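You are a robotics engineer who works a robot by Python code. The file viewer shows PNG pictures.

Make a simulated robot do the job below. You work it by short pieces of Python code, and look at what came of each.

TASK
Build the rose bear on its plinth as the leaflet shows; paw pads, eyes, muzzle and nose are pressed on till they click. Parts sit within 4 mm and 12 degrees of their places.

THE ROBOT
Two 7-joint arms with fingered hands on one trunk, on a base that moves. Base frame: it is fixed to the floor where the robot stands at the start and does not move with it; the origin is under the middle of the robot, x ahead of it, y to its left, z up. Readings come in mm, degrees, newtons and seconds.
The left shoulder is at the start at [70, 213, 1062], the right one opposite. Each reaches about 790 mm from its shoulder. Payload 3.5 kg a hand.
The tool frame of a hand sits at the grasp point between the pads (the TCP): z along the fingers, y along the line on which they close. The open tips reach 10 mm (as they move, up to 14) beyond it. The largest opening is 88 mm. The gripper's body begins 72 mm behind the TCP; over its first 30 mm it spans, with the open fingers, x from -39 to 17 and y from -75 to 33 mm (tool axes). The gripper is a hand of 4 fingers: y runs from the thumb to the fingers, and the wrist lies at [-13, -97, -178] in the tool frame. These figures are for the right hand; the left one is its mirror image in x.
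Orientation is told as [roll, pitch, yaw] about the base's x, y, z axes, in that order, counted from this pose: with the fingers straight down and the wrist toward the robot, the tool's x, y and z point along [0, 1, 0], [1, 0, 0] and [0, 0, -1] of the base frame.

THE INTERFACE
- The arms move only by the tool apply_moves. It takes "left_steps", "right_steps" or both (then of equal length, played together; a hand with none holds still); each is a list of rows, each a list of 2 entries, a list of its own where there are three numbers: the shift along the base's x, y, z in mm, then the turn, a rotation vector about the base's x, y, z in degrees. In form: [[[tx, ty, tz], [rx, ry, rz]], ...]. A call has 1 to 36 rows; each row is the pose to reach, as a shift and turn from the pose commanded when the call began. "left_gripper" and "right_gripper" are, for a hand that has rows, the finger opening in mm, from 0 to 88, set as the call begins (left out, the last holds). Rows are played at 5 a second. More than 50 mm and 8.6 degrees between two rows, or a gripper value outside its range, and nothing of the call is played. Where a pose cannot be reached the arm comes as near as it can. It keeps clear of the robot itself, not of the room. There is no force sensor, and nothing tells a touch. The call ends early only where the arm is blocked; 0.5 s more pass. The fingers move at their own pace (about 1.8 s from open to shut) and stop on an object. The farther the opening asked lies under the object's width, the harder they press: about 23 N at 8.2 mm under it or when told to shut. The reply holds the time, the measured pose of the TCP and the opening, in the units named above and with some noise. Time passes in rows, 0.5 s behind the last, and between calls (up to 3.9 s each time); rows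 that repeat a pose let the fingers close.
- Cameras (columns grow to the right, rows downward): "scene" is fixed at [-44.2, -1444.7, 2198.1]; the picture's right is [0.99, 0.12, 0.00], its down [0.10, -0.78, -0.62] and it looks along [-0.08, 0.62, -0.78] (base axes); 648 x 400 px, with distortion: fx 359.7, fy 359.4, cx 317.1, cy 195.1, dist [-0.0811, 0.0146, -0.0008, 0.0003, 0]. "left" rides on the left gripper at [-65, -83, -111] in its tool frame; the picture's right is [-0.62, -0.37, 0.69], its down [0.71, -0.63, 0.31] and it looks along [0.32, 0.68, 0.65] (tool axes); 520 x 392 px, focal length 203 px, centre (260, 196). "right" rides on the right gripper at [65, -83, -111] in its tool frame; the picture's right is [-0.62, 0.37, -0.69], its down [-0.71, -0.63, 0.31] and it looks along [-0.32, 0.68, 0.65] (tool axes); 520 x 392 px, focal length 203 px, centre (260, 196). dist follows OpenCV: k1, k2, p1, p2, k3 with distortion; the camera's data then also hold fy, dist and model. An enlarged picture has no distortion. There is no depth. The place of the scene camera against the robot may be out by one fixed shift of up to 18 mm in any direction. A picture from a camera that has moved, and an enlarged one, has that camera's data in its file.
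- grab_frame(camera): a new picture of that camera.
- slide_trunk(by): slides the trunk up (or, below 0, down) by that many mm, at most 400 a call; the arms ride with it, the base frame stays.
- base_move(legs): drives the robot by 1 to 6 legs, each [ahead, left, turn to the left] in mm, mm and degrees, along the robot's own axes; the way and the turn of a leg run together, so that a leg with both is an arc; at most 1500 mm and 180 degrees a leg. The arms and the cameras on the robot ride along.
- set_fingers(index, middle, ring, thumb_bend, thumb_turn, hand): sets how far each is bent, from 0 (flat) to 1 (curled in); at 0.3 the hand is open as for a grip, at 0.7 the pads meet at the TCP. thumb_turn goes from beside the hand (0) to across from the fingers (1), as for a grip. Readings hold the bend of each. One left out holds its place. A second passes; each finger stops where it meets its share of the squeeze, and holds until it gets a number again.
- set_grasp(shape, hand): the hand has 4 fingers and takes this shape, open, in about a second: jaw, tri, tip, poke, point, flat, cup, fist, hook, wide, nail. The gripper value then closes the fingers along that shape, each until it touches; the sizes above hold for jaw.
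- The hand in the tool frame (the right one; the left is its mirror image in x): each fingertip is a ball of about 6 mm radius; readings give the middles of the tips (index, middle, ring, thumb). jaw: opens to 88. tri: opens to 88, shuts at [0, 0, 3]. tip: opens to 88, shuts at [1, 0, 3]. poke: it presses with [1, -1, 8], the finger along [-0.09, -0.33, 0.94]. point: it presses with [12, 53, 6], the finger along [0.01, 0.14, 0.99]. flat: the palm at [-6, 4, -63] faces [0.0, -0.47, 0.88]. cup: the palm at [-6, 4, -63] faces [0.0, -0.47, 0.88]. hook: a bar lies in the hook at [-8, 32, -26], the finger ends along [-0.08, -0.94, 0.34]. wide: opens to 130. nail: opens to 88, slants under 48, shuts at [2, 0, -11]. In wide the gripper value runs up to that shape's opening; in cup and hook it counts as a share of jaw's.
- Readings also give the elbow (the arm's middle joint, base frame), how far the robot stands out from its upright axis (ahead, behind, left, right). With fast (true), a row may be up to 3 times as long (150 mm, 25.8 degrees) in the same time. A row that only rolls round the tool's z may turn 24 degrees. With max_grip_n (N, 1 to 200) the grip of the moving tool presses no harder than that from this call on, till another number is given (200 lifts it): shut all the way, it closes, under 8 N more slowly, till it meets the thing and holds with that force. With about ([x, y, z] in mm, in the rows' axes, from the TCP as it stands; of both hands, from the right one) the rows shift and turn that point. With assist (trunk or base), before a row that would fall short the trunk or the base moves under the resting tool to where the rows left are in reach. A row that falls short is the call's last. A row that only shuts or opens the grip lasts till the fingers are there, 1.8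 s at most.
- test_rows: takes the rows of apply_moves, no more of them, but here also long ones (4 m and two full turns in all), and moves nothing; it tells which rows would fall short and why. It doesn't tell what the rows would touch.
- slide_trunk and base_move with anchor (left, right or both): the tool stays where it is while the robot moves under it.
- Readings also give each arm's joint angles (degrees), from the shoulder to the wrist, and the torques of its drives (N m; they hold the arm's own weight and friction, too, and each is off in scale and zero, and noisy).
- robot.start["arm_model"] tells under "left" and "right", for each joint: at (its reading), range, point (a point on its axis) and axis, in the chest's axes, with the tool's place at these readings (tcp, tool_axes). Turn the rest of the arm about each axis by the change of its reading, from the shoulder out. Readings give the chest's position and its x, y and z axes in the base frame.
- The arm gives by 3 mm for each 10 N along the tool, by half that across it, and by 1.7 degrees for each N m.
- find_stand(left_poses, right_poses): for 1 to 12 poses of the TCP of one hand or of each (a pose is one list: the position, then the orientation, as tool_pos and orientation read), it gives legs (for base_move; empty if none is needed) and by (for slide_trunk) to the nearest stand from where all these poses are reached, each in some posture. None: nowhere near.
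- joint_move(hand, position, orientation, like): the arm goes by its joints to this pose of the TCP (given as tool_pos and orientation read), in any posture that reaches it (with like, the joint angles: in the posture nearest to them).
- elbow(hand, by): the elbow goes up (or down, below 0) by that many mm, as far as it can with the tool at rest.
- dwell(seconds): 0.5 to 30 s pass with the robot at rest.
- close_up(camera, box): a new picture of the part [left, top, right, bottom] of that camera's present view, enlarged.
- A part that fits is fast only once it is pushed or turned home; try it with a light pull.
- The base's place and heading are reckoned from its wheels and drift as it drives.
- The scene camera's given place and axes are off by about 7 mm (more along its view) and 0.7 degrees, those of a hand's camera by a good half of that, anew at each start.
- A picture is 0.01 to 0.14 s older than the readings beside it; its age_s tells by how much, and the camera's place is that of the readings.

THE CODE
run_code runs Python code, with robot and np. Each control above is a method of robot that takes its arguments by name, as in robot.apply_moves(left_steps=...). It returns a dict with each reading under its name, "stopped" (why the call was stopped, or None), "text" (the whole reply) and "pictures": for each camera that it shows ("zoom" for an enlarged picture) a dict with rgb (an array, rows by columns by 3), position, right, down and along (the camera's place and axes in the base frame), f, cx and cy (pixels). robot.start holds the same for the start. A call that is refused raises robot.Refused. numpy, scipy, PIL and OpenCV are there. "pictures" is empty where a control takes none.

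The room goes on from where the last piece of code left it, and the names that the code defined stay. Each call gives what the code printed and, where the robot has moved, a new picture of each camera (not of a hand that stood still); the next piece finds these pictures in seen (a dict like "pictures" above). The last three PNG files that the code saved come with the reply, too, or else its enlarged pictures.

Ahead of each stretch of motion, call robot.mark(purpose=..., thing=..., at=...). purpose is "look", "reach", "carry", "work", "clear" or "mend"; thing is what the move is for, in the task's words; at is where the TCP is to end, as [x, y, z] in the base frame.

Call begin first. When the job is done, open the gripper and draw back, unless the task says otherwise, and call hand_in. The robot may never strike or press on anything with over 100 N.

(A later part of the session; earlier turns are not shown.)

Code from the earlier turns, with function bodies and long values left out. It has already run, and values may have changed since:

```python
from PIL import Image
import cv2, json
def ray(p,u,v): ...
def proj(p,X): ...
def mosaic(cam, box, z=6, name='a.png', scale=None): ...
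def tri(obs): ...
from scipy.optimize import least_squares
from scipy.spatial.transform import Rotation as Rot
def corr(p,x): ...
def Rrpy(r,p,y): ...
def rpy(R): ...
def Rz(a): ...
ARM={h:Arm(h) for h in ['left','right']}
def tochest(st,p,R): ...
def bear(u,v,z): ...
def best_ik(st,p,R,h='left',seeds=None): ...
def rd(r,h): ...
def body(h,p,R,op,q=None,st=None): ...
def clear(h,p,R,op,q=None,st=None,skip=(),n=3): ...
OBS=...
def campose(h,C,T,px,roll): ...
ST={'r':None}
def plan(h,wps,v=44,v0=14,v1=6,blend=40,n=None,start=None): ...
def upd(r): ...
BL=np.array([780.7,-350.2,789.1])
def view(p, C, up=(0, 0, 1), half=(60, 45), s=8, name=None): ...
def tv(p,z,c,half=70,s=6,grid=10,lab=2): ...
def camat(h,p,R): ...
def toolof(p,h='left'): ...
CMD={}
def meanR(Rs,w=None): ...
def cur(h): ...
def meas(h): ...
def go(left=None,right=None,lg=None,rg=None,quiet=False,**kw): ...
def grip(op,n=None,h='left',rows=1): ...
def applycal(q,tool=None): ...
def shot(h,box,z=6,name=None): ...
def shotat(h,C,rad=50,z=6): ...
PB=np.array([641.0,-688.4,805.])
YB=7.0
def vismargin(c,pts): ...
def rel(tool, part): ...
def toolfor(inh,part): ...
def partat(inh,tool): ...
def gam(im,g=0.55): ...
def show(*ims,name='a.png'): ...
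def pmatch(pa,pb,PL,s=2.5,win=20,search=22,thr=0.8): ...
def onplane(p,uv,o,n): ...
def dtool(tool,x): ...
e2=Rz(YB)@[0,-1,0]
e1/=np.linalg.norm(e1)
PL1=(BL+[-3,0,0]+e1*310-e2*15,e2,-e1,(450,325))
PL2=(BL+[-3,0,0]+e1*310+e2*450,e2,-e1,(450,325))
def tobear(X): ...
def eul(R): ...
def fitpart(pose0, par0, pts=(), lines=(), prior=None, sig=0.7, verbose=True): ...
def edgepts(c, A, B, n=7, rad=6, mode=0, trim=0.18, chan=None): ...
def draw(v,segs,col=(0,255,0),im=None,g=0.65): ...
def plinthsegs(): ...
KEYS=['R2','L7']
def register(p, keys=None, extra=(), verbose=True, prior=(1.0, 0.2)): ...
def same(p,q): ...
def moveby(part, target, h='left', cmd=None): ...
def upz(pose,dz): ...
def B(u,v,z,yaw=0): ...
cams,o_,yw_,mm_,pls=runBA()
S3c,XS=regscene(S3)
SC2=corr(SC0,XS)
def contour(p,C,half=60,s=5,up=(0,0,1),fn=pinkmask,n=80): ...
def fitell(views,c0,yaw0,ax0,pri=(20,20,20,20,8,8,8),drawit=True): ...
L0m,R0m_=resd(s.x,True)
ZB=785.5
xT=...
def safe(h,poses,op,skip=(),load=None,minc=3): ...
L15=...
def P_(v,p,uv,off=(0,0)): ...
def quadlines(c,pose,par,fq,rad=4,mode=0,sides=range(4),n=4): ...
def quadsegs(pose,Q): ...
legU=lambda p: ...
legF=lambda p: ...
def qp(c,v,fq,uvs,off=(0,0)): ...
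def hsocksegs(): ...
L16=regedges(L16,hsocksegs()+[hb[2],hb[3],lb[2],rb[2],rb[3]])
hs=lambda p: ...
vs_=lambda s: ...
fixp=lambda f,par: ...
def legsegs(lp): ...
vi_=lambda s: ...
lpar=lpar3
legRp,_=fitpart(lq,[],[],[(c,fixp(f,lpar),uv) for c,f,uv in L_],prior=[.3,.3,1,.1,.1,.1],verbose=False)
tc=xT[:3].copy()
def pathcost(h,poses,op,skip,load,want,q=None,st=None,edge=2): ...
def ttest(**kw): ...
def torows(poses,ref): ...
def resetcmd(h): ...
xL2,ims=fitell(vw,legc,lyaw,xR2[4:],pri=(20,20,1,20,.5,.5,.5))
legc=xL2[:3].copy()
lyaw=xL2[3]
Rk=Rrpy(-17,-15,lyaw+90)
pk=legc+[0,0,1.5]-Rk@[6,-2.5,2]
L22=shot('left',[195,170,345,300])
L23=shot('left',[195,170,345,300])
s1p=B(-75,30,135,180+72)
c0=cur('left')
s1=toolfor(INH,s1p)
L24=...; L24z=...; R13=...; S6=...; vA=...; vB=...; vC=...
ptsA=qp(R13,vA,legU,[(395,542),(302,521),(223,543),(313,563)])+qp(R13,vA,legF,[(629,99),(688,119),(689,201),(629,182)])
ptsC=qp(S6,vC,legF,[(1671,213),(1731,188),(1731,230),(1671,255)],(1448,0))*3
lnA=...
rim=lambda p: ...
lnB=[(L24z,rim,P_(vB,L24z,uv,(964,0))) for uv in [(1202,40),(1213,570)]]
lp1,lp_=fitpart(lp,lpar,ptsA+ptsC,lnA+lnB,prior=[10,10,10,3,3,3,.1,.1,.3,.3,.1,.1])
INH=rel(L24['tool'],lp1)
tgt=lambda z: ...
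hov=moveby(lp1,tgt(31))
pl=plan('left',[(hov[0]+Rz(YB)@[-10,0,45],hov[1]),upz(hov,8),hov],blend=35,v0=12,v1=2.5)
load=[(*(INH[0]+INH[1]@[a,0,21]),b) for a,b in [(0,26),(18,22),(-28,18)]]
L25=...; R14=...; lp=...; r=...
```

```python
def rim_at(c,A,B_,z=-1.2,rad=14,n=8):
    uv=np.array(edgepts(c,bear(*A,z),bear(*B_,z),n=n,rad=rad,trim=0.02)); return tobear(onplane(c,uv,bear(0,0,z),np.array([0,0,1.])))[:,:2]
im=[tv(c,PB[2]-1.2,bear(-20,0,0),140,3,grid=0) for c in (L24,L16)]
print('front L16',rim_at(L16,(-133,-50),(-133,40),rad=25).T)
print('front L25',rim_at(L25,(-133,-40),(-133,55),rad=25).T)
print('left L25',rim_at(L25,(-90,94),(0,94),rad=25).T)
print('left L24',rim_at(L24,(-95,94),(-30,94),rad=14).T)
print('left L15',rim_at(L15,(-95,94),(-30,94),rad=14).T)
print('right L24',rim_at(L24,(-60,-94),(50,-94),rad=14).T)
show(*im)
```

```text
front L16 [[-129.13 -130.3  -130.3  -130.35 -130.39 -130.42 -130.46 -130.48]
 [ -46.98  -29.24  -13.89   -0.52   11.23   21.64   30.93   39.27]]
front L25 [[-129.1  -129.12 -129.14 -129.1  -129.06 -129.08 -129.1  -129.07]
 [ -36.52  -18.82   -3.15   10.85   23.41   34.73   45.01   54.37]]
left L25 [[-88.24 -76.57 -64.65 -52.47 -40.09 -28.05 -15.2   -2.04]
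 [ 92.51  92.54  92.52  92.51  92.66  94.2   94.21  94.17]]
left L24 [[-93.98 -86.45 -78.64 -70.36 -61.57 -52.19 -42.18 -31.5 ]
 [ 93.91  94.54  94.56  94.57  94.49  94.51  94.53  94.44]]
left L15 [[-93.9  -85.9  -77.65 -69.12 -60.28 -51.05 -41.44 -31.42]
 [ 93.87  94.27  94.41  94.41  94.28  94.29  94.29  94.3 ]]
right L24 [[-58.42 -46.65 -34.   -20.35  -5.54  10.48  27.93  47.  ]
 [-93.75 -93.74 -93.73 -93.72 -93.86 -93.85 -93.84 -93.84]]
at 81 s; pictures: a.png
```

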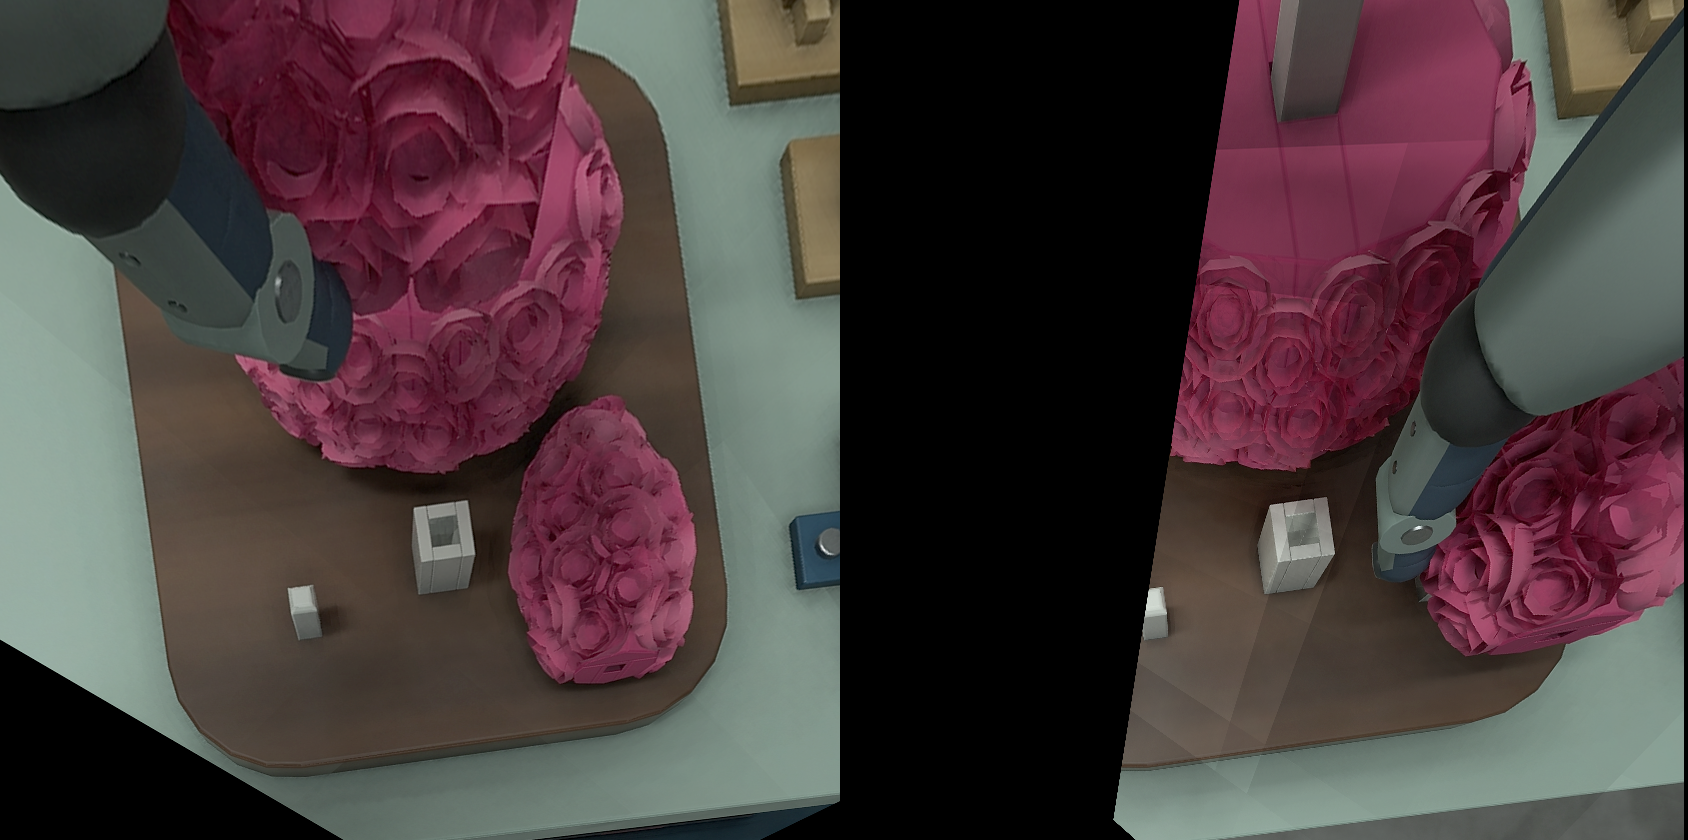

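```python
def lineres(c,A,B_,uv):
    a,b=proj(c,A),proj(c,B_); d=(b-a)/np.linalg.norm(b-a); w=uv-a; return d[0]*w[1]-d[1]*w[0]
def track(Lx,inh,wsegs,obs,rad=12,prior=(1.0,0.15),verbose=True):
    # tool pose from: world edges seen by the left camera (wsegs), part edges seen by fixed cameras (obs: [(cam,[(A,B,mode)])])
    y=np.zeros(6)
    for it,rd_ in enumerate([rad,4,2.5]):
        c=applycal(Lx,dtool(Lx['tool'],y)); pp=partat(inh,c['tool']); T=lambda pp,a:pp[0]+pp[1]@np.array(a,float)
        E=[(A,B_,uv) for A,B_ in wsegs for uv in edgepts(c,A,B_,n=5,rad=rd_)]
        F=[(cm,A,B_,uv) for cm,sg in obs for A,B_,md in sg for uv in edgepts(cm,T(pp,A),T(pp,B_),n=4,rad=rd_,mode=md)]
        def f(y):
            c=applycal(Lx,dtool(Lx['tool'],y)); pp=partat(inh,c['tool'])
            return np.r_[[lineres(c,*e)/0.9 for e in E],[lineres(cm,T(pp,A),T(pp,B_),uv)/0.6 for cm,A,B_,uv in F],y/np.repeat(prior,3)]
        s=least_squares(f,y,loss='cauchy',f_scale=2 if it else 4); y=s.x
    c=applycal(Lx,dtool(Lx['tool'],y))
    if verbose: print('track d',y,'n',len(E),len(F),'med',np.median(np.abs(s.fun[:len(E)])).round(2) if E else '',np.median(np.abs(s.fun[len(E):-6])).round(2) if F else '','true-cmd',c['tool'][0]-c['cmd'][0])
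    return partat(inh,c['tool']),c
def holesegs(Q,cam,pose):
    # edges of a dark hole with the sign that says 'dark inside'
    P=proj(cam,np.array([pose[0]+pose[1]@np.array(q,float) for q in Q])); ar=sum(P[i,0]*P[(i+1)%4,1]-P[(i+1)%4,0]*P[i,1] for i in range(4))
    return [(Q[i],Q[(i+1)%4],1 if ar>0 else -1) for i in range(4)]
front=[(bear(-130.1,-35,-1.2),bear(-130.1,52,-1.2))]
lpar=lp_
lq,L25=track(L25,INH,front,[(R14,holesegs(legF(lpar),R14,lp))]); print(tobear(lq[0])-[mm_[3],mm_[4],0],eul(lq[1]))
def legL_step(z,n=2):
    global lq,Lx,Rx,r
    t1=moveby(lq,tgt(z)); c0=cur('left')
    r=go(left=[(c0[0]+(t1[0]-c0[0])*k/n,t1[1]) for k in range(1,n+1)],quiet=True)
    Lx=shot('left',[225,150,400,392]); Rx=register(shot('right',[20,0,290,200]),verbose=False); lp=partat(INH,Lx['tool'])
    lq,Lx=track(Lx,INH,front,[(Rx,holesegs(legF(lpar),Rx,lp))]); print(tobear(lq[0])-[mm_[3],mm_[4],0],eul(lq[1]),r['left_opening'])
    show(draw(view(Rx,lq[0]+lq[1]@[20,0,10],half=(30,24),s=11),legsegs(lq)+plinthsegs(),g=.5),draw(view(Lx,lq[0]+lq[1]@[30,20,10],half=(30,36),s=7),legsegs(lq)+legsegs(legRp)+front))
legL_step(24,3)
```

```text
track d [-0.88 -0.83 -0.45 -0.01  0.03 -0.06] n 5 15 med 0.06 0.85 true-cmd [-1.67  0.05 -0.21]
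[-0.14 -1.87 31.51] [   0.     -0.23 -179.82]
track d [-1.35  0.15  0.36  0.01  0.02  0.03] n 5 16 med 0.02 0.6 true-cmd [-1.38  0.32  0.74]
[ 0.42  0.24 24.97] [   0.      0.23 -179.8 ] 42.9
at 82 s; pictures: scene, left, a.png
```

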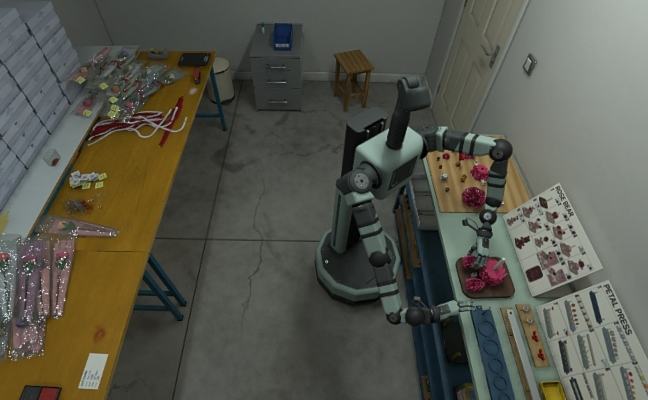

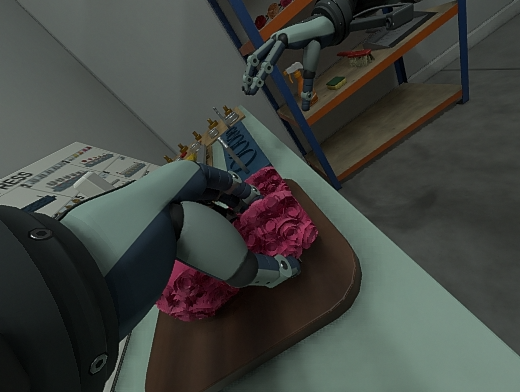

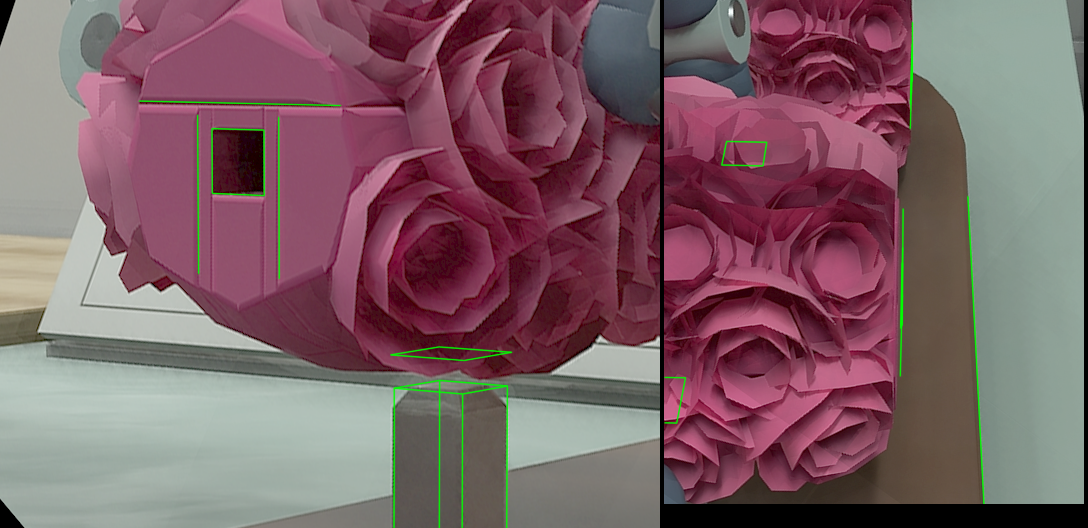

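```python
S7=corr(mosaic('scene',[440,235,530,300],z=6,name=None),XS)
Cc=lq[0]+lq[1]@[lpar[2],0,lpar[3]]
vB=view(Lx,Cc,half=(8,22),s=16); vC=view(S7,Cc+[10,-30,-10],half=(55,40),s=9)
show(draw(vB,[(lq[0]+lq[1]@np.array(rim(lpar)[0]),lq[0]+lq[1]@np.array(rim(lpar)[1]))]),gam(vB['rgb']),draw(vC,quadsegs(lq,legF(lpar))+quadsegs(legRp,legF(lpar))+hsocksegs()))
```

```text
at 82 s; pictures: a.png
```

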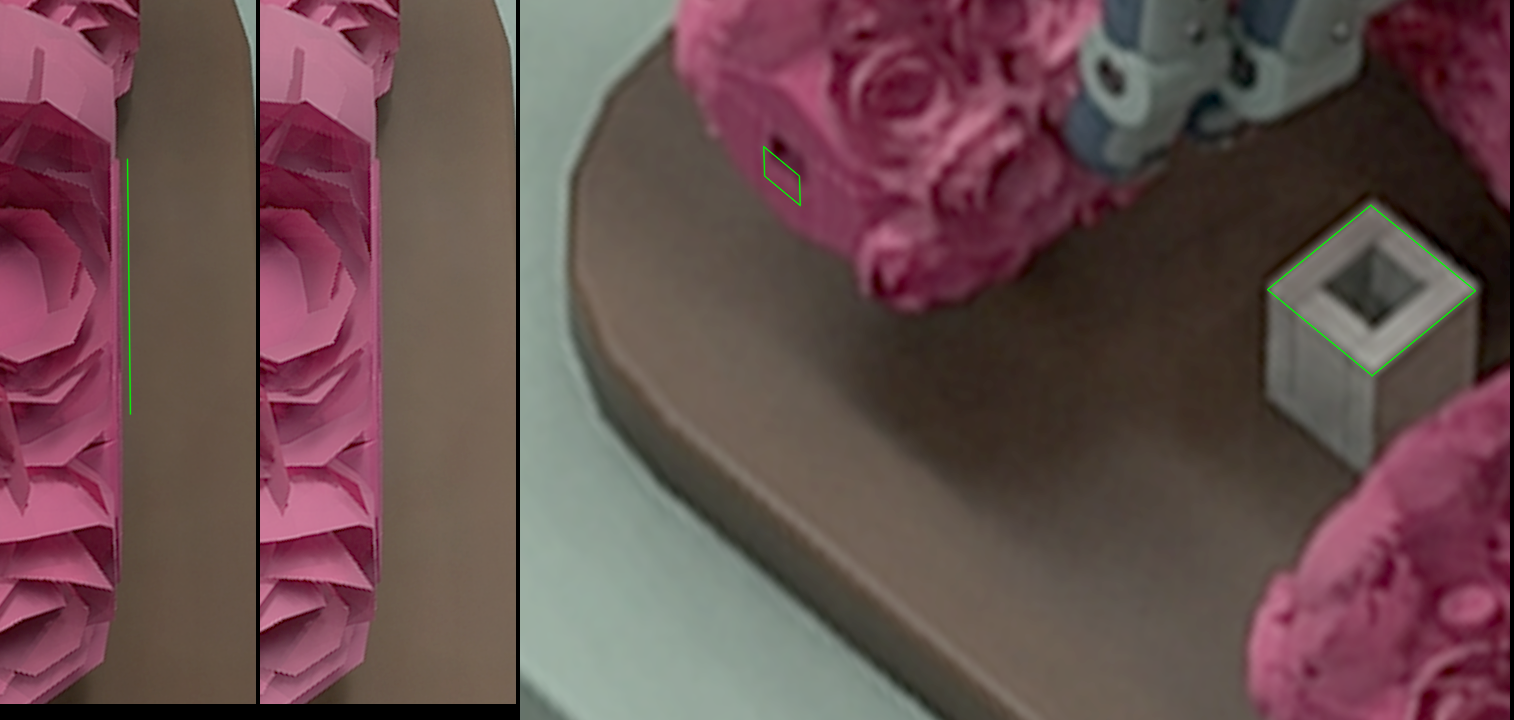

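```python
def tshift(va,vb,win):
    ga,gb=[cv2.cvtColor(v['rgb'],cv2.COLOR_RGB2GRAY).astype(np.float32) for v in (va,vb)]; ga,gb=[np.log(g+5)-cv2.GaussianBlur(np.log(g+5),(0,0),14) for g in (ga,gb)]
    x0,y0,x1,y1=win; m=cv2.matchTemplate(gb,ga[y0:y1,x0:x1],cv2.TM_CCOEFF_NORMED); _,mx,_,(i,j)=cv2.minMaxLoc(m); return np.array([i-x0,j-y0]),round(mx,2)
seatR=B(mm_[3],-mm_[4],0.2,180)
def leg_by_scene(lq,S):
    off=np.array([22,8,26.]); a=view(S,seatR[0]+seatR[1]@off,half=(30,30),s=10); b=view(S,lq[0]+lq[1]@off,half=(30,30),s=10)
    d,mx=tshift(a,b,(170,220,370,420)); X=onplane(b,np.array([[300.,300.]])+d,lq[0]+lq[1]@off,np.array([0,0,1.]))[0]-(lq[0]+lq[1]@off)
    print('scene shift',d,mx,'uv',(X@Rz(YB))[:2]); return X,a,b
X,a,b=leg_by_scene(lq,S7); print(tobear(lq[0]+X)-[mm_[3],mm_[4],0]); show(gam(a['rgb']),gam(b['rgb']))
```

```text
scene shift [ -4 -22] 0.73 uv [1.59 2.23]
[ 2.01  2.47 24.97]
at 82 s; pictures: a.png
```

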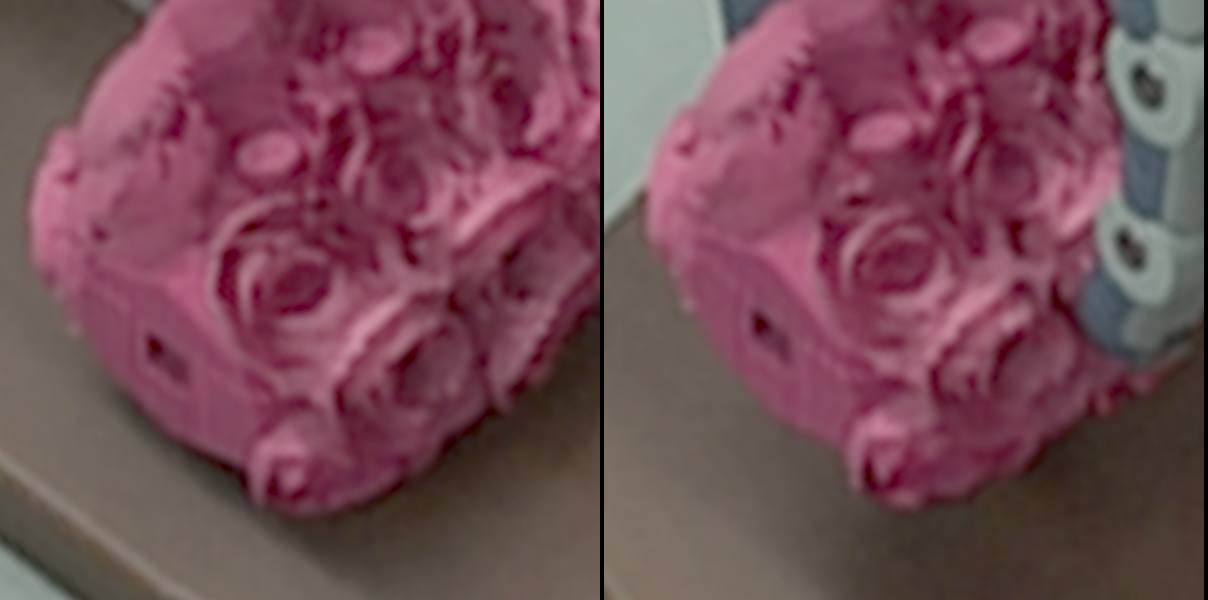

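```python
front=[(bear(-128.9,-35,-1.2),bear(-128.9,52,-1.2))]
INH=(INH[0]+Lx['tool'][1].T@Rz(YB)@[0.55,0.4,0],INH[1])
lq=(lq[0]+Rz(YB)@[1.75,1.4,0],lq[1])
legL_step(23.5,2)
S7=corr(mosaic('scene',[440,235,530,300],z=6,name=None),XS); X,a,b=leg_by_scene(lq,S7); print(tobear(lq[0]+X)-[mm_[3],mm_[4],0])
```

```text
track d [-0.41  0.84  0.56  0.01 -0.01 -0.01] n 5 16 med 0.05 0.7 true-cmd [-0.84  1.47  0.27]
[-0.63  0.07 23.02] [ -0.05  -0.25 179.8 ] 42.9
scene shift [-7 -9] 0.71 uv [0.26 1.28]
[-0.36  1.35 23.02]
at 83 s; pictures: scene, a.png
```

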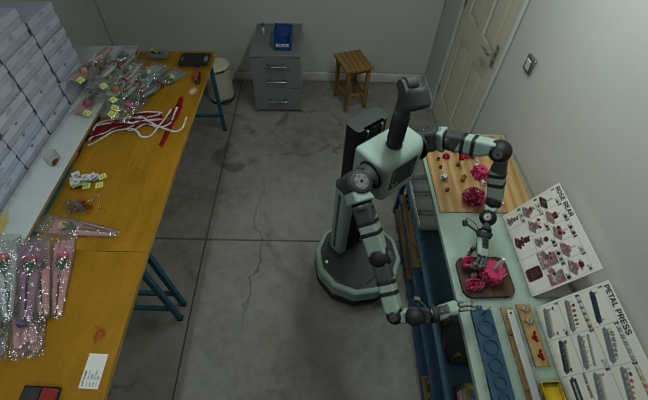

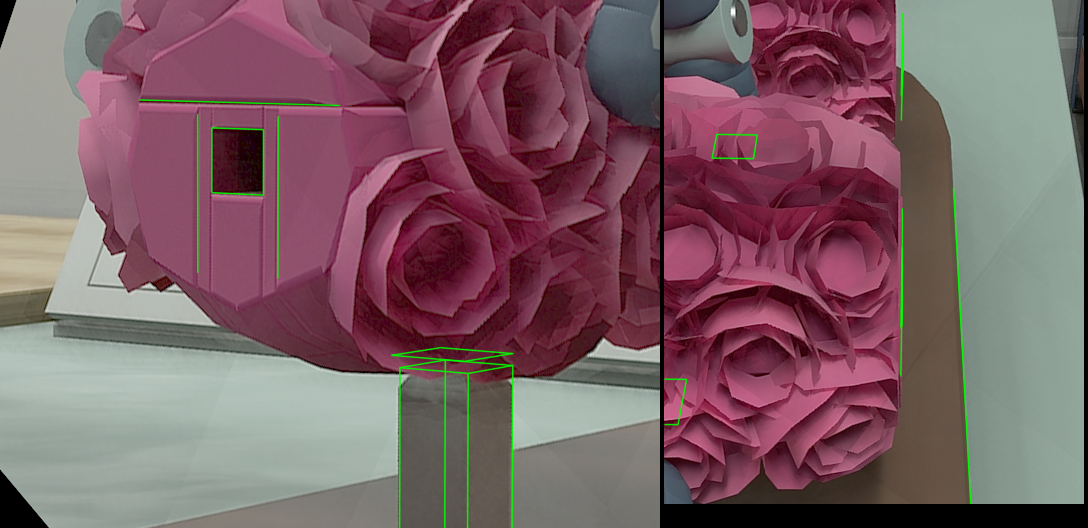

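```python
lq=(lq[0]+Rz(YB)@[0.4,0.3,0],lq[1])
legL_step(17,3)
```

```text
track d [-0.07  1.59  0.15  0.01 -0.01  0.01] n 5 16 med 0.05 0.59 true-cmd [-0.44  2.19  0.46]
[ 0.18  0.43 17.2 ] [  -0.14    0.19 -179.78] 42.9
at 84 s; pictures: scene, left, a.png
```

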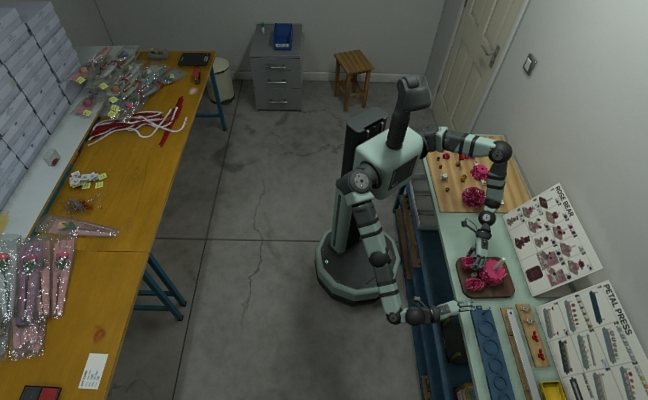

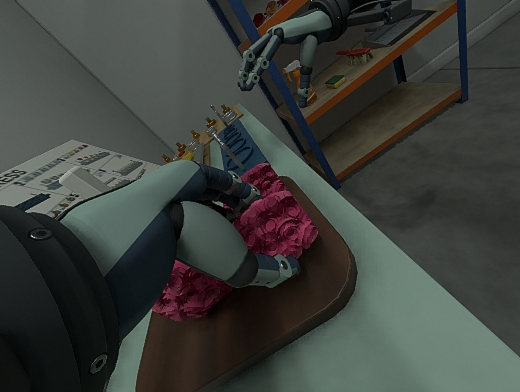

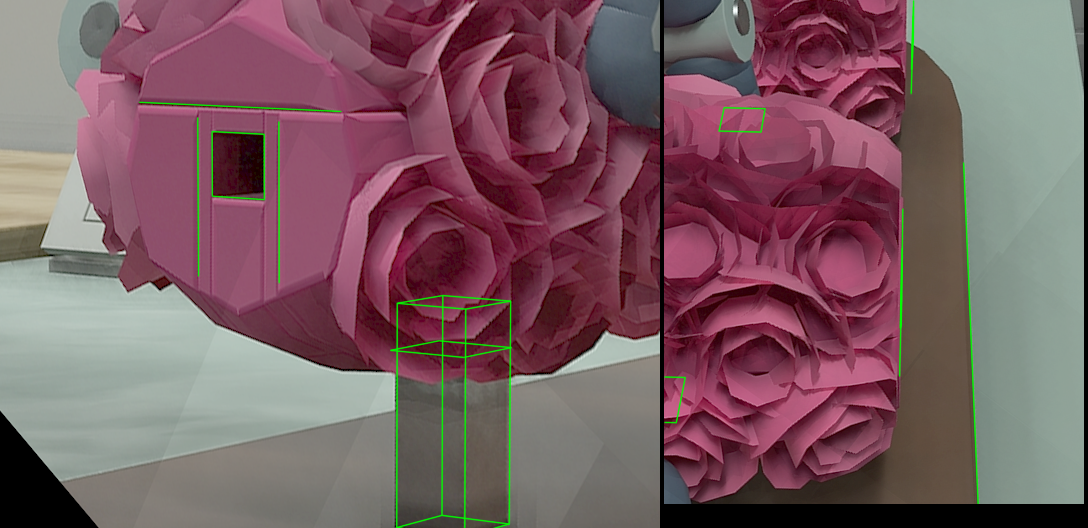

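```python
t2=upz(cur('left'),-17.3); print(clear('left',*t2,54,skip=['pegL'],n=3))
r=go(left=plan('left',[t2],v=5,v0=4,v1=2))
Rx=register(shot('right',[20,0,290,200]),verbose=False); seatL=B(mm_[3],mm_[4],0.2,180)
L_=quadlines(Rx,seatL,lpar,legF,rad=6); legLp,_=fitpart(seatL,[],[],[(c,fixp(f,lpar),uv) for c,f,uv in L_],prior=[.3,.3,3,.1,.1,.1],verbose=False); print(tobear(legLp[0]))
if abs(tobear(legLp[0])[2])<1.5:
    robot.mark(purpose='clear',thing='left leg of the bear',at=cur('left')[0].round().tolist())
    r=grip(55)
R15=register(shot('right',[20,0,290,200]),verbose=False)
show(draw(view(R15,bear(-105,5,22),half=(75,35),s=8),legsegs(legLp)+legsegs(seatR),g=.5))
```

```text
[(-4.5, 'hsock', 12), (4.7, 'belly', 13), (5.2, 'plinth', 18)]
t 85.1 left [ 553.5 -652.7  819.6] [-17.1, -14.7, -81.8] err [-0.96  1.12  0.17] [0.19 0.31 0.34] open 43.1 q [110, 18, 11, 97, -34, 8, -49] chest 1135.7
[-83.7   45.74   0.03]
t 86.6 open 54.7 tips [[-4.7, 33.0, 3.2], [9.2, 33.2, 2.5], [23.4, 33.4, 0.5], [0.1, -34.5, 2.2]]
at 87 s; pictures: scene, left, a.png
```

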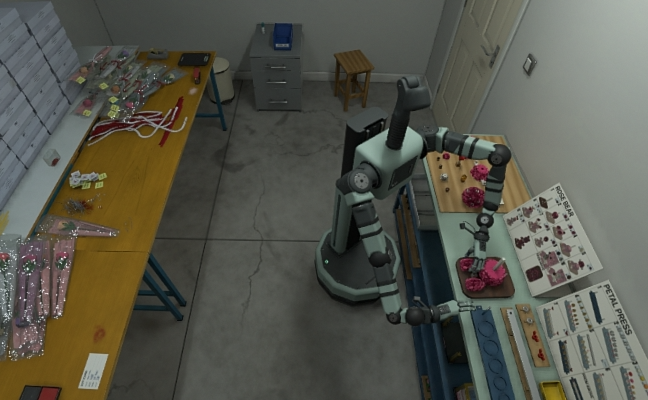

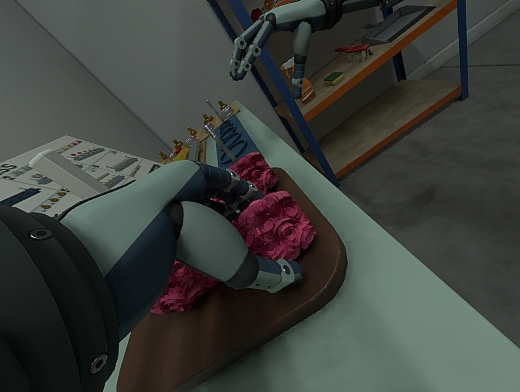

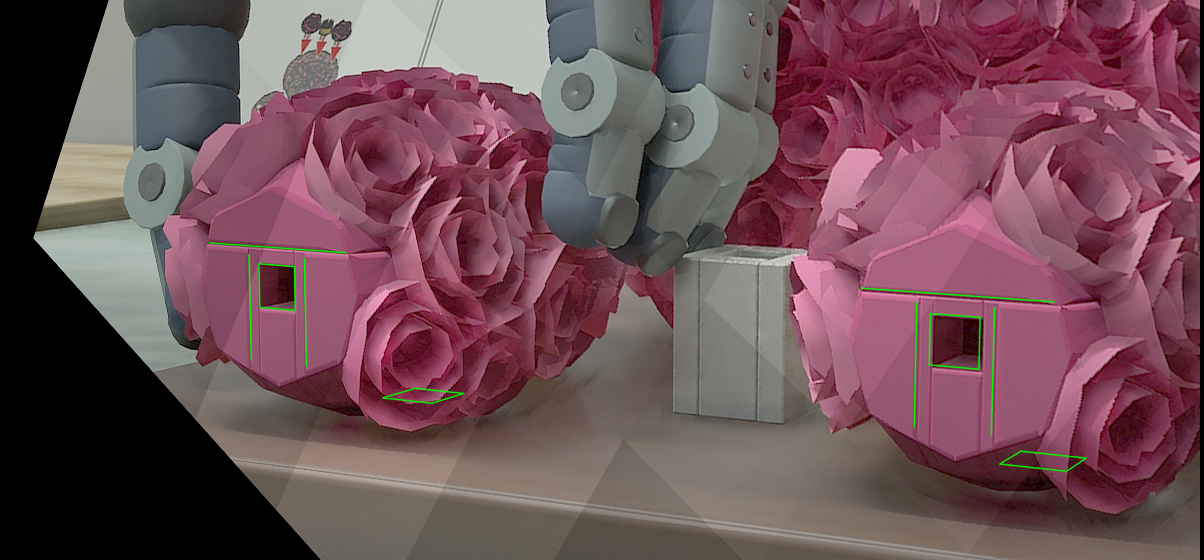

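```python
OBS['legL']=('ell',bear(-82,45.8,21.5),(42,26,27),YB); OBS.pop('pegL'); OBS.pop('pegR')
def find_obs(pts,st,x0,q0,h='right',az_w=(24,0.3),z_w=(862,0.2),cen=(-30,0),db_min=155,keep=(-60,-20),fev=600):
    from scipy.optimize import minimize
    def cost(x,pr=False):
        p=x[:3]; R=Rrpy(*x[3:]); c=camat(h,p,R); vm=vismargin(c,pts).min()
        q,e,m=ARM[h].ik(*tochest(st,p,R),q0,it=18,null=0.3)
        cl=clear(h,p,R,88,q,st,n=1)[0]; P,rr=body(h,p,R,88); db=(np.linalg.norm(P[:,:2]-bear(*keep,0)[:2],axis=1)-rr).min()
        d=c['position']-bear(*cen,0); az=np.degrees(np.arctan2(-d[1],-d[0]))-YB
        J=max(0,18-vm)**2+e*20+max(0,25-m)**2+max(0,30-cl[0])**2+max(0,db_min-db)**2*0.2+(c['position'][2]-z_w[0])**2*z_w[1]+(az-az_w[0])**2*az_w[1]+np.linalg.norm(d)*0.1+np.sum((x-x0)**2*[1,1,1,9,9,9])*0.0003
        if pr: print(x.round(1),'vis',vm.round(),'m',round(m),'e',round(e,1),'cl',cl,'db',round(db),'az',round(az),'cam',tobear(c['position']).round(),q.round())
        return J
    s=minimize(cost,x0,method='Nelder-Mead',options=dict(maxfev=fev,initial_simplex=np.vstack([x0,x0+np.diag([40,40,30,15,15,15])]))); cost(s.x,True); return s.x[:3],Rrpy(*s.x[3:])
stT=(148,-520,-35,1136)
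pts=np.array([bear(95,0,0),bear(74,25,0),bear(74,0,60),bear(60,60,190),bear(60,0,230),bear(0,0,155),BL+e1*150+e2*150])
p,R=campose('right',bear(-90,-270,100),bear(60,0,90),(150,125),-60)
oP,oR=find_obs(pts,stT,np.r_[p,rpy(R)],[60,30,60,70,-50,-30,-80],az_w=(57,1),z_w=(880,0.1),cen=(74,0),db_min=140,keep=(50,-20))
for ro in (-12,-20):
  Rk=Rrpy(ro,0,75); pk=tc+[0,0,2]-Rk@[2,-2,2]; print('pick',clear('left',pk,Rk,54,skip=['tail'],n=4),int(best_ik(stT,pk,Rk)[0]))
  inh=rel((pk,Rk),(tc*[1,1,0]+[0,0,ZB],Rz(75)))
  for d in [-40,-30,0,30,45,55]:
    tp=toolfor(inh,(bear(mm_[7],0,0),Rz(YB-90+d))); print(d,clear('left',*tp,38,skip=['pegT'],n=3),int(best_ik(stT,*tp)[0]))
```

```text
[ 726.6 -894.9  916.3  -62.9  -20.4   81.4] vis 18.0 m 29 e 0.1 cl (29.9, 'press', 27) db 140 az 57 cam [ -94. -254.   84.] [  78.    9.   50.   31.  -45.  -35. -119.]
pick [(7.9, 'board', 12), (13.4, 'table', 12), (16.5, 'ear2', 1), (20.5, 'pad2', 13)] 30
-40 [(-3.2, 'belly', 1), (7.9, 'plinth', 12), (24.4, 'table', 12)] 45
-30 [(2.6, 'belly', 1), (7.9, 'plinth', 12), (24.4, 'table', 12)] 48
0 [(7.9, 'plinth', 12), (17.4, 'belly', 0), (24.4, 'table', 12)] 56
30 [(7.9, 'belly', 19), (8.2, 'plinth', 12), (24.1, 'post', 27)] 49
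45 [(0.6, 'belly', 19), (3.4, 'post', 27), (8.8, 'plinth', 12)] 44
55 [(-7.5, 'post', 27), (-3.8, 'belly', 19), (8.9, 'plinth', 12)] 42
pick [(5.1, 'board', 12), (10.6, 'table', 12), (16.6, 'ear2', 0), (19.0, 'pad2', 13)] 29
-40 [(-1.1, 'belly', 1), (5.1, 'plinth', 12), (21.6, 'table', 12)] 29
-30 [(3.5, 'belly', 0), (5.1, 'plinth', 12), (21.6, 'table', 12)] 42
0 [(5.1, 'plinth', 12), (17.3, 'belly', 0), (21.6, 'table', 12)] 57
30 [(5.3, 'plinth', 12), (9.0, 'belly', 18), (21.6, 'table', 12)] 52
45 [(2.7, 'belly', 19), (6.0, 'plinth', 12), (15.1, 'post', 27)] 45
55 [(-1.9, 'belly', 19), (1.5, 'post', 27), (6.2, 'plinth', 12)] 42
at 87 s; pictures: none, as the robot has not moved
```

```python
src9='''
def ride(pose,s0,s1):
    Rr=Rz(s1[2]-s0[2]); return Rr@(pose[0]-[s0[0],s0[1],0])+[s1[0],s1[1],0],Rr@pose[1]
def legfor(s0,s1):
    th=s1[2]-s0[2]; d=Rz(-s0[2]-th/2)@np.array([s1[0]-s0[0],s1[1]-s0[1],0.]); k=1 if abs(th)<1e-3 else np.radians(th/2)/np.sin(np.radians(th/2))
    return [round(float(d[0]*k),1),round(float(d[1]*k),1),round(float(th),1)]
def ridecheck(poses,s0,s1,op=60):
    leg=legfor(s0,s1); w={}
    for f in np.linspace(0,1,12):
        th=np.radians(leg[2]*f); k=1 if abs(th)<1e-6 else np.sin(th/2)/(th/2); d=Rz(s0[2]+leg[2]*f/2)@np.array([leg[0],leg[1],0])*f*k; s=(s0[0]+d[0],s0[1]+d[1],s0[2]+leg[2]*f)
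        for h,ps in poses.items(): w[h]=min(w.get(h,(999,)),clear(h,*ride(ps,s0,s),op,n=1)[0])
        w['base u']=max(w.get('base u',-999),round(float((Rz(YB).T@[s[0],s[1],0])[0])))
    print('ride',leg,w); return w
OFF=np.zeros(3)   # map = reported frame moved by OFF (x, y, yaw)
def tomap(pose): return Rz(OFF[2])@pose[0]+[OFF[0],OFF[1],0],Rz(OFF[2])@pose[1]
def meas(h): return tomap(rd(ST['r'],h))
def stand(r):
    b=r['robot x, y, heading']; p=Rz(OFF[2])@np.array([b[0],b[1],0.]); return (p[0]+OFF[0],p[1]+OFF[1],b[2]+OFF[2],r['chest position'][2])
def torows(poses,ref):
    out=[]; prev=np.zeros(3); Ri=Rz(-OFF[2])
    for p,R in poses:
        v=Ri@np.degrees(Rot.from_matrix(R@ref[1].T).as_rotvec()); n=np.linalg.norm(v)
        if n>90:
            w=v*(n-360)/n
            if np.linalg.norm(w-prev)<np.linalg.norm(v-prev): v=w
        prev=v; out.append([(Ri@(p-ref[0])).round(2).tolist(),v.round(3).tolist()])
    return out
def fuse(p,h,wc=0.7):
    t1,R1_=tomap(toolof(p,h)); t2,R2_=meas(h); t3,R3_=CMD[h]
    t=(t1+t2+wc*t3)/(2+wc); R=meanR([R1_,R2_,R3_],[1,1,0.15*wc])
    q=dict(p); q['tool']=(t,R); q['h']=h; q['cmd']=cur(h); q['time']=ST['r']['time_s']; q['raw']=(t1,R1_); q['fused']=(t,R); return applycal(q)
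def resetcmd(h):
    z=robot.grab_frame(camera=h)['pictures'][h]; t1,R1_=tomap(toolof(z,h)); t2,R2_=meas(h); CMD[h]=((t1+t2)/2,meanR([R1_,R2_]))
def drive(s1):
    r=upd(robot.base_move(legs=[legfor(stand(ST['r']),s1)])); resetcmd('left'); resetcmd('right'); print('stand',np.round(stand(r),1),r['stopped']); return r
def reframe(ps):
    # ps: registered pictures; moves OFF so that readings fall on the map
    global OFF
    def f(y):
        o=[]
        for p in ps:
            t,R=p['fused']; o+=list((Rz(y[2])@t+[y[0],y[1],0]-p['tool'][0])[:2]/1.0)+[np.degrees(Rot.from_matrix(Rz(y[2])@R@p['tool'][1].T).as_rotvec())[2]/0.15]
        return o
    s=least_squares(f,np.zeros(3)); y=s.x; o=Rz(y[2])@np.array([OFF[0],OFF[1],0]); OFF=np.array([o[0]+y[0],o[1]+y[1],OFF[2]+y[2]])
    for h in CMD: CMD[h]=(Rz(y[2])@CMD[h][0]+[y[0],y[1],0],Rz(y[2])@CMD[h][1])
    print('reframe',y,'OFF',OFF,'res',np.round(s.fun,1))
def mk(purpose,thing,p): robot.mark(purpose=purpose,thing=thing,at=(Rz(-OFF[2])@(np.array(p,float)-[OFF[0],OFF[1],0])).round().tolist())
'''
exec(src9)
c0=cur('left'); s0=stand(ST['r'])
lt=(np.array([690,-370,975.]),Rrpy(-18,-10,-5))
pl=plan('left',[upz(c0,75),(bear(-50,150,150),Rrpy(-17,-12,-55)),lt],blend=60,v0=8)
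rt=(cur('right')[0]+[-15,10,85],Rrpy(-35,-42,45))
pr=plan('right',[rt],n=len(pl))
a=safe('left',pl,55,skip=['legL','hsock'],minc=4); b=safe('right',pr,88); w=ridecheck({'left':lt,'right':rt},s0,stT); print(clear('left',*pl[2],55,n=3))
```

```text
left 16 rows, clear [('belly', 5.9, 0, 13), ('plinth', 12.5, 0, 18), ('legR', 24.6, 0, 12), ('table', 28.9, 0, 18), ('post', 37.0, 1, 16)]
test: every row is in reach
right 16 rows, clear [('press', 52.0, 0, 18), ('table', 68.2, 0, 18), ('presspin', 78.3, 0, 12), ('plinth', 117.0, 0, 18), ('legR', 127.1, 4, 0)]
test: every row is in reach
ride [139.4, -126.8, 9.5] {'left': (109.7, 'head', 18), 'right': (83.8, 'press', 18), 'base u': 76}
[(23.1, 'legL', 18), (25.6, 'belly', 12), (37.6, 'post', 16)]
at 87 s; pictures: scene
```

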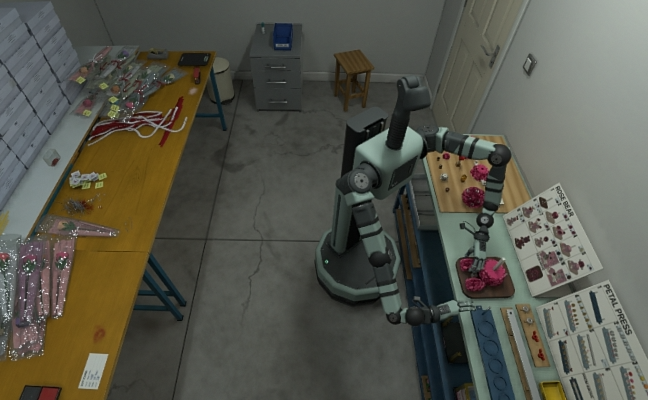

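```python
mk('clear','left leg of the bear',lt[0])
r=go(left=pl,right=pr)
mk('reach','tail of the bear',tc)
r=drive(stT)
def regbig(p,verbose=True):
    # first a coarse match (the base may have drifted), then the fine one
    X=[];U=[]
    for kk in KEYS:
        for i,P_l in enumerate((PL1,PL2)):
            ua,ub=pmatch(cams[kk],p,P_l,s=1.3,win=16,search=30)
            if len(ua)>=8: X.append(onplane(cams[kk],ua,*pls[i]));U.append(ub)
    if not X: print('no matches'); return None
    X=np.vstack(X);U=np.vstack(U)
    s=least_squares(lambda y:np.r_[((proj(applycal(p,dtool(p['tool'],y)),X)-U)).ravel(),y/[10,10,2,.3,.3,1]],np.zeros(6),loss='soft_l1')
    q=applycal(p,dtool(p['tool'],s.x)); print('coarse',len(X),s.x); return register(q,verbose=verbose,prior=(3,.4))
La=regbig(shot('left',[60,0,520,392],z=3)); Ra=regbig(shot('right',[0,0,300,250],z=3))
reframe([p for p in (La,Ra) if p])
```

```text
t 92.0 left [ 690.2 -368.7  975.7] [-18.3, -10.0, -4.9] err [0.2 1.3 0.7] [-0.29  0.03  0.05] open 54.3 q [160, 13, -33, 140, -14, 33, 7] chest 1137.2
t 92.0 right [ 465.6 -871.4  943.8] [-34.9, -42.3, 44.8] err [-1.11 -0.97 -3.87] [ 0.26 -0.16 -0.13] open 87.7 q [100, 32, 18, 68, -66, -14, -88] chest 1137.2
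stand [ 150.9 -519.2  -34.9 1138.1] None
coarse 142 [ 0.85 -2.77 -1.77  0.01  0.03  0.06]
reg left 348 d [-0.05 -0.02  0.13  0.01  0.02  0.01] rms 0.08 true-cmd [ 0.79 -2.79 -1.64] [0.02 0.05 0.07]
coarse 183 [ 0.95 -0.1   0.26  0.04  0.05  0.19]
reg right 524 d [ 0.09 -0.05  0.12 -0.    0.02  0.01] rms 0.05 true-cmd [ 1.04 -0.16  0.38] [0.04 0.07 0.2 ]
reframe [-0.04 -2.33  0.08] OFF [-0.04 -2.33  0.08] res [-0.2  1.4  0.   0.2 -1.4 -0.8]
at 94 s; pictures: scene, right, left, 994_zoom.png, 995_zoom.png, 996_zoom.png
```

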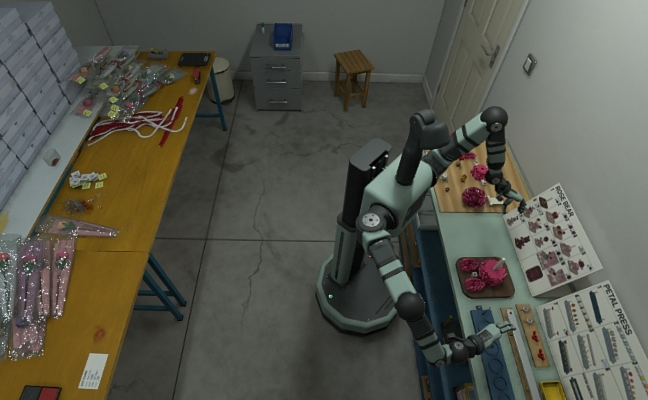

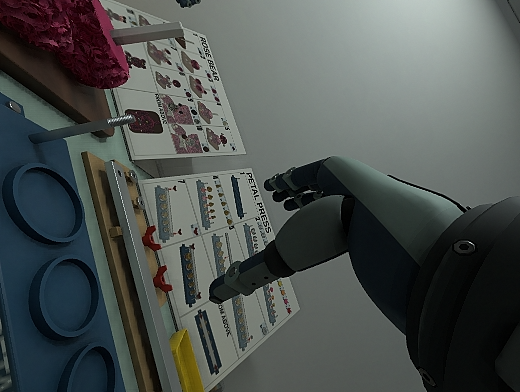

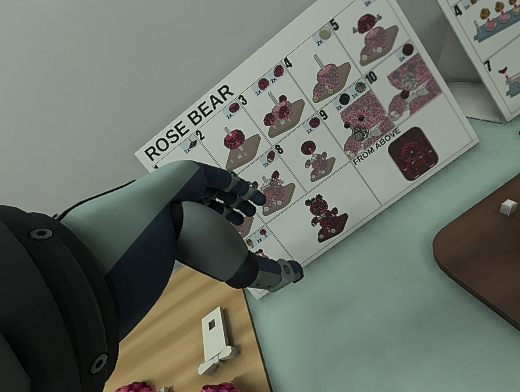

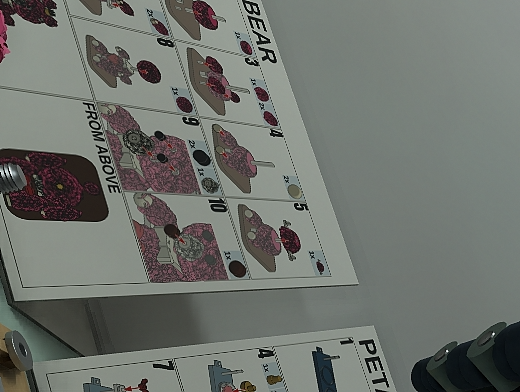

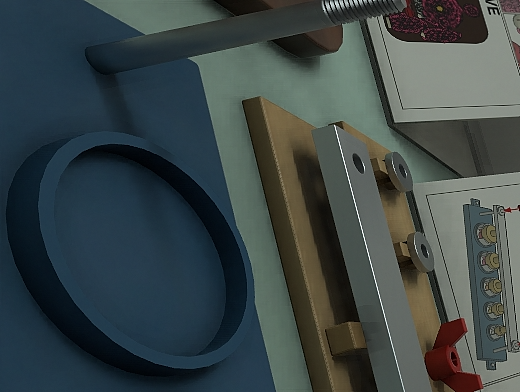

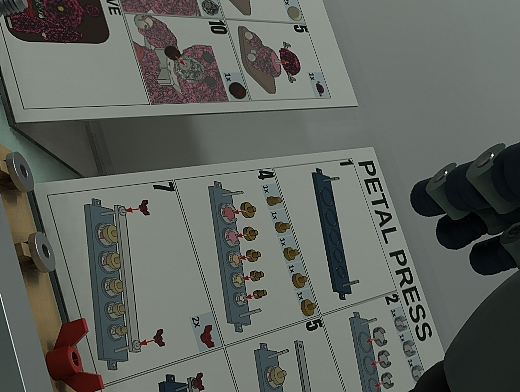

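```python
def blank(): Image.fromarray(np.zeros((8,8,3),np.uint8)).save('a.png')
blank()
s3=lambda p,uv:proj(p,np.array(p['position'])+ray(dict(p,f=203.,cx=260.,cy=196.),*uv)*100)
pin=tri([(Ra,s3(Ra,(134,119))),(cams['R2'],s3(cams['R2'],(243,200)))]); print('pin top',tobear(pin[0]),pin[1])
OBS['presspin']=('cyl',pin[0],6,780,pin[0][2]+2)
Rk=Rrpy(-18,0,75); pk=tc+[0,0,2]-Rk@[2,-2,2]
pl=plan('left',[(np.array([640,-150,965.]),Rrpy(-18,-5,50)),(pk+[0,0,115],Rk),(pk+[0,0,55],Rk)],blend=60)
pr=plan('right',[(oP+[-30,-25,25],oR),(oP,oR)],n=len(pl))
a=safe('left',pl,55,minc=12); b=safe('right',pr,88,minc=20)
if a and b:
    r=go(left=pl,right=pr)
    L26=shotat('left',tc,28)
    xT2,ims=fitell([contour(p,tc,30,7) for p in (SC2,L0m,L26)],tc,0,xT[4:],pri=(20,20,20,1,5,5,5)); show(*ims)
```

```text
pin top [ -75.77 -167.99   78.85] [0.3 0.3]
left 17 rows, clear [('ear2', 16.9, 16, 0), ('tail', 38.8, 16, 12), ('heart', 43.2, 11, 12), ('pad2', 46.0, 16, 12), ('head', 80.7, 5, 18)]
test: left hand would fall short: row 3, 4, 5, 6, 7 (row 3: joint 4 at its end (1 is at the shoulder); short by 8.0 mm and 1.0 degrees; another posture of the arm reaches the last pose; with assist the robot looks for a place from which the rows are in reach)
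right 17 rows, clear [('press', 29.9, 16, 27), ('presspin', 62.8, 16, 27), ('table', 81.3, 16, 27), ('belly', 144.1, 16, 1), ('legR', 208.7, 5, 0)]
test: every row is in reach
at 94 s; pictures: scene, a.png
```

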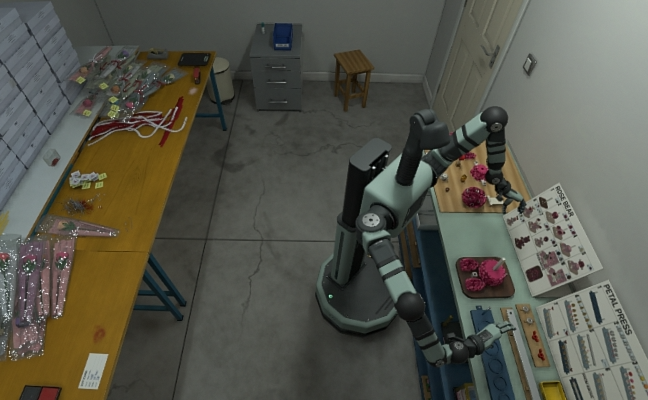

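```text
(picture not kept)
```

```python
def trypaths(h,cands,op,skip=(),load=None,minc=12,tail=(),**kw):
    for i,w in enumerate(cands):
        ps=plan(h,w,**kw); ok,t=ttest(**{h:ps+list(tail)}); print(i,len(ps),t[:150])
        if ok and safe(h,ps,op,skip=skip,load=load,minc=minc): return ps
end=[(pk+[0,0,110],Rk),(pk+[0,0,55],Rk)]
pl=trypaths('left',[[(np.array([x,y,z],float),Rrpy(-18,pi,yw))]+end for x,y,z,pi,yw in [(730,-210,965,0,40),(760,-220,960,0,40),(740,-200,965,10,50),(790,-200,950,5,45)]],55,blend=110,tail=[(pk,Rk)])
if pl:
    pr=plan('right',[(oP+[-30,-25,25],oR),(oP,oR)],n=len(pl))
    r=go(left=pl,right=pr)
    L26=shotat('left',tc,28)
    xT2,ims=fitell([contour(p,tc,30,7) for p in (SC2,L0m,L26)],tc,0,xT[4:],pri=(20,20,20,1,5,5,5)); show(*ims)
```

```text
0 18 every row is in reach
left 18 rows, clear [('ear2', 16.9, 17, 0), ('heart', 34.3, 12, 12), ('tail', 38.8, 17, 12), ('pad2', 46.0, 17, 12), ('chest', 91.4, 9, 12)]
test: every row is in reach
t 98.9 left [530.93  15.67 860.2 ] [-17.9, -0.1, 75.0] err [ 1.31  0.26 -2.38] [0.12 0.07 0.08] open 54.3 q [150, 60, -107, 114, -48, 32, 23] chest 1137.9
t 98.9 right [ 727.13 -893.57  916.4 ] [-63.0, -20.5, 81.2] err [0.55 1.35 0.13] [ 0.04 -0.06 -0.13] open 87.7 q [76, 5, 38, 20, -57, -30, -105] chest 1137.9
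ell c [527.98  14.3  803.59] yaw 0.0 ax [19.7  18.81 18.43] med res 0.94
at 99 s; pictures: scene, right, left, a.png
```

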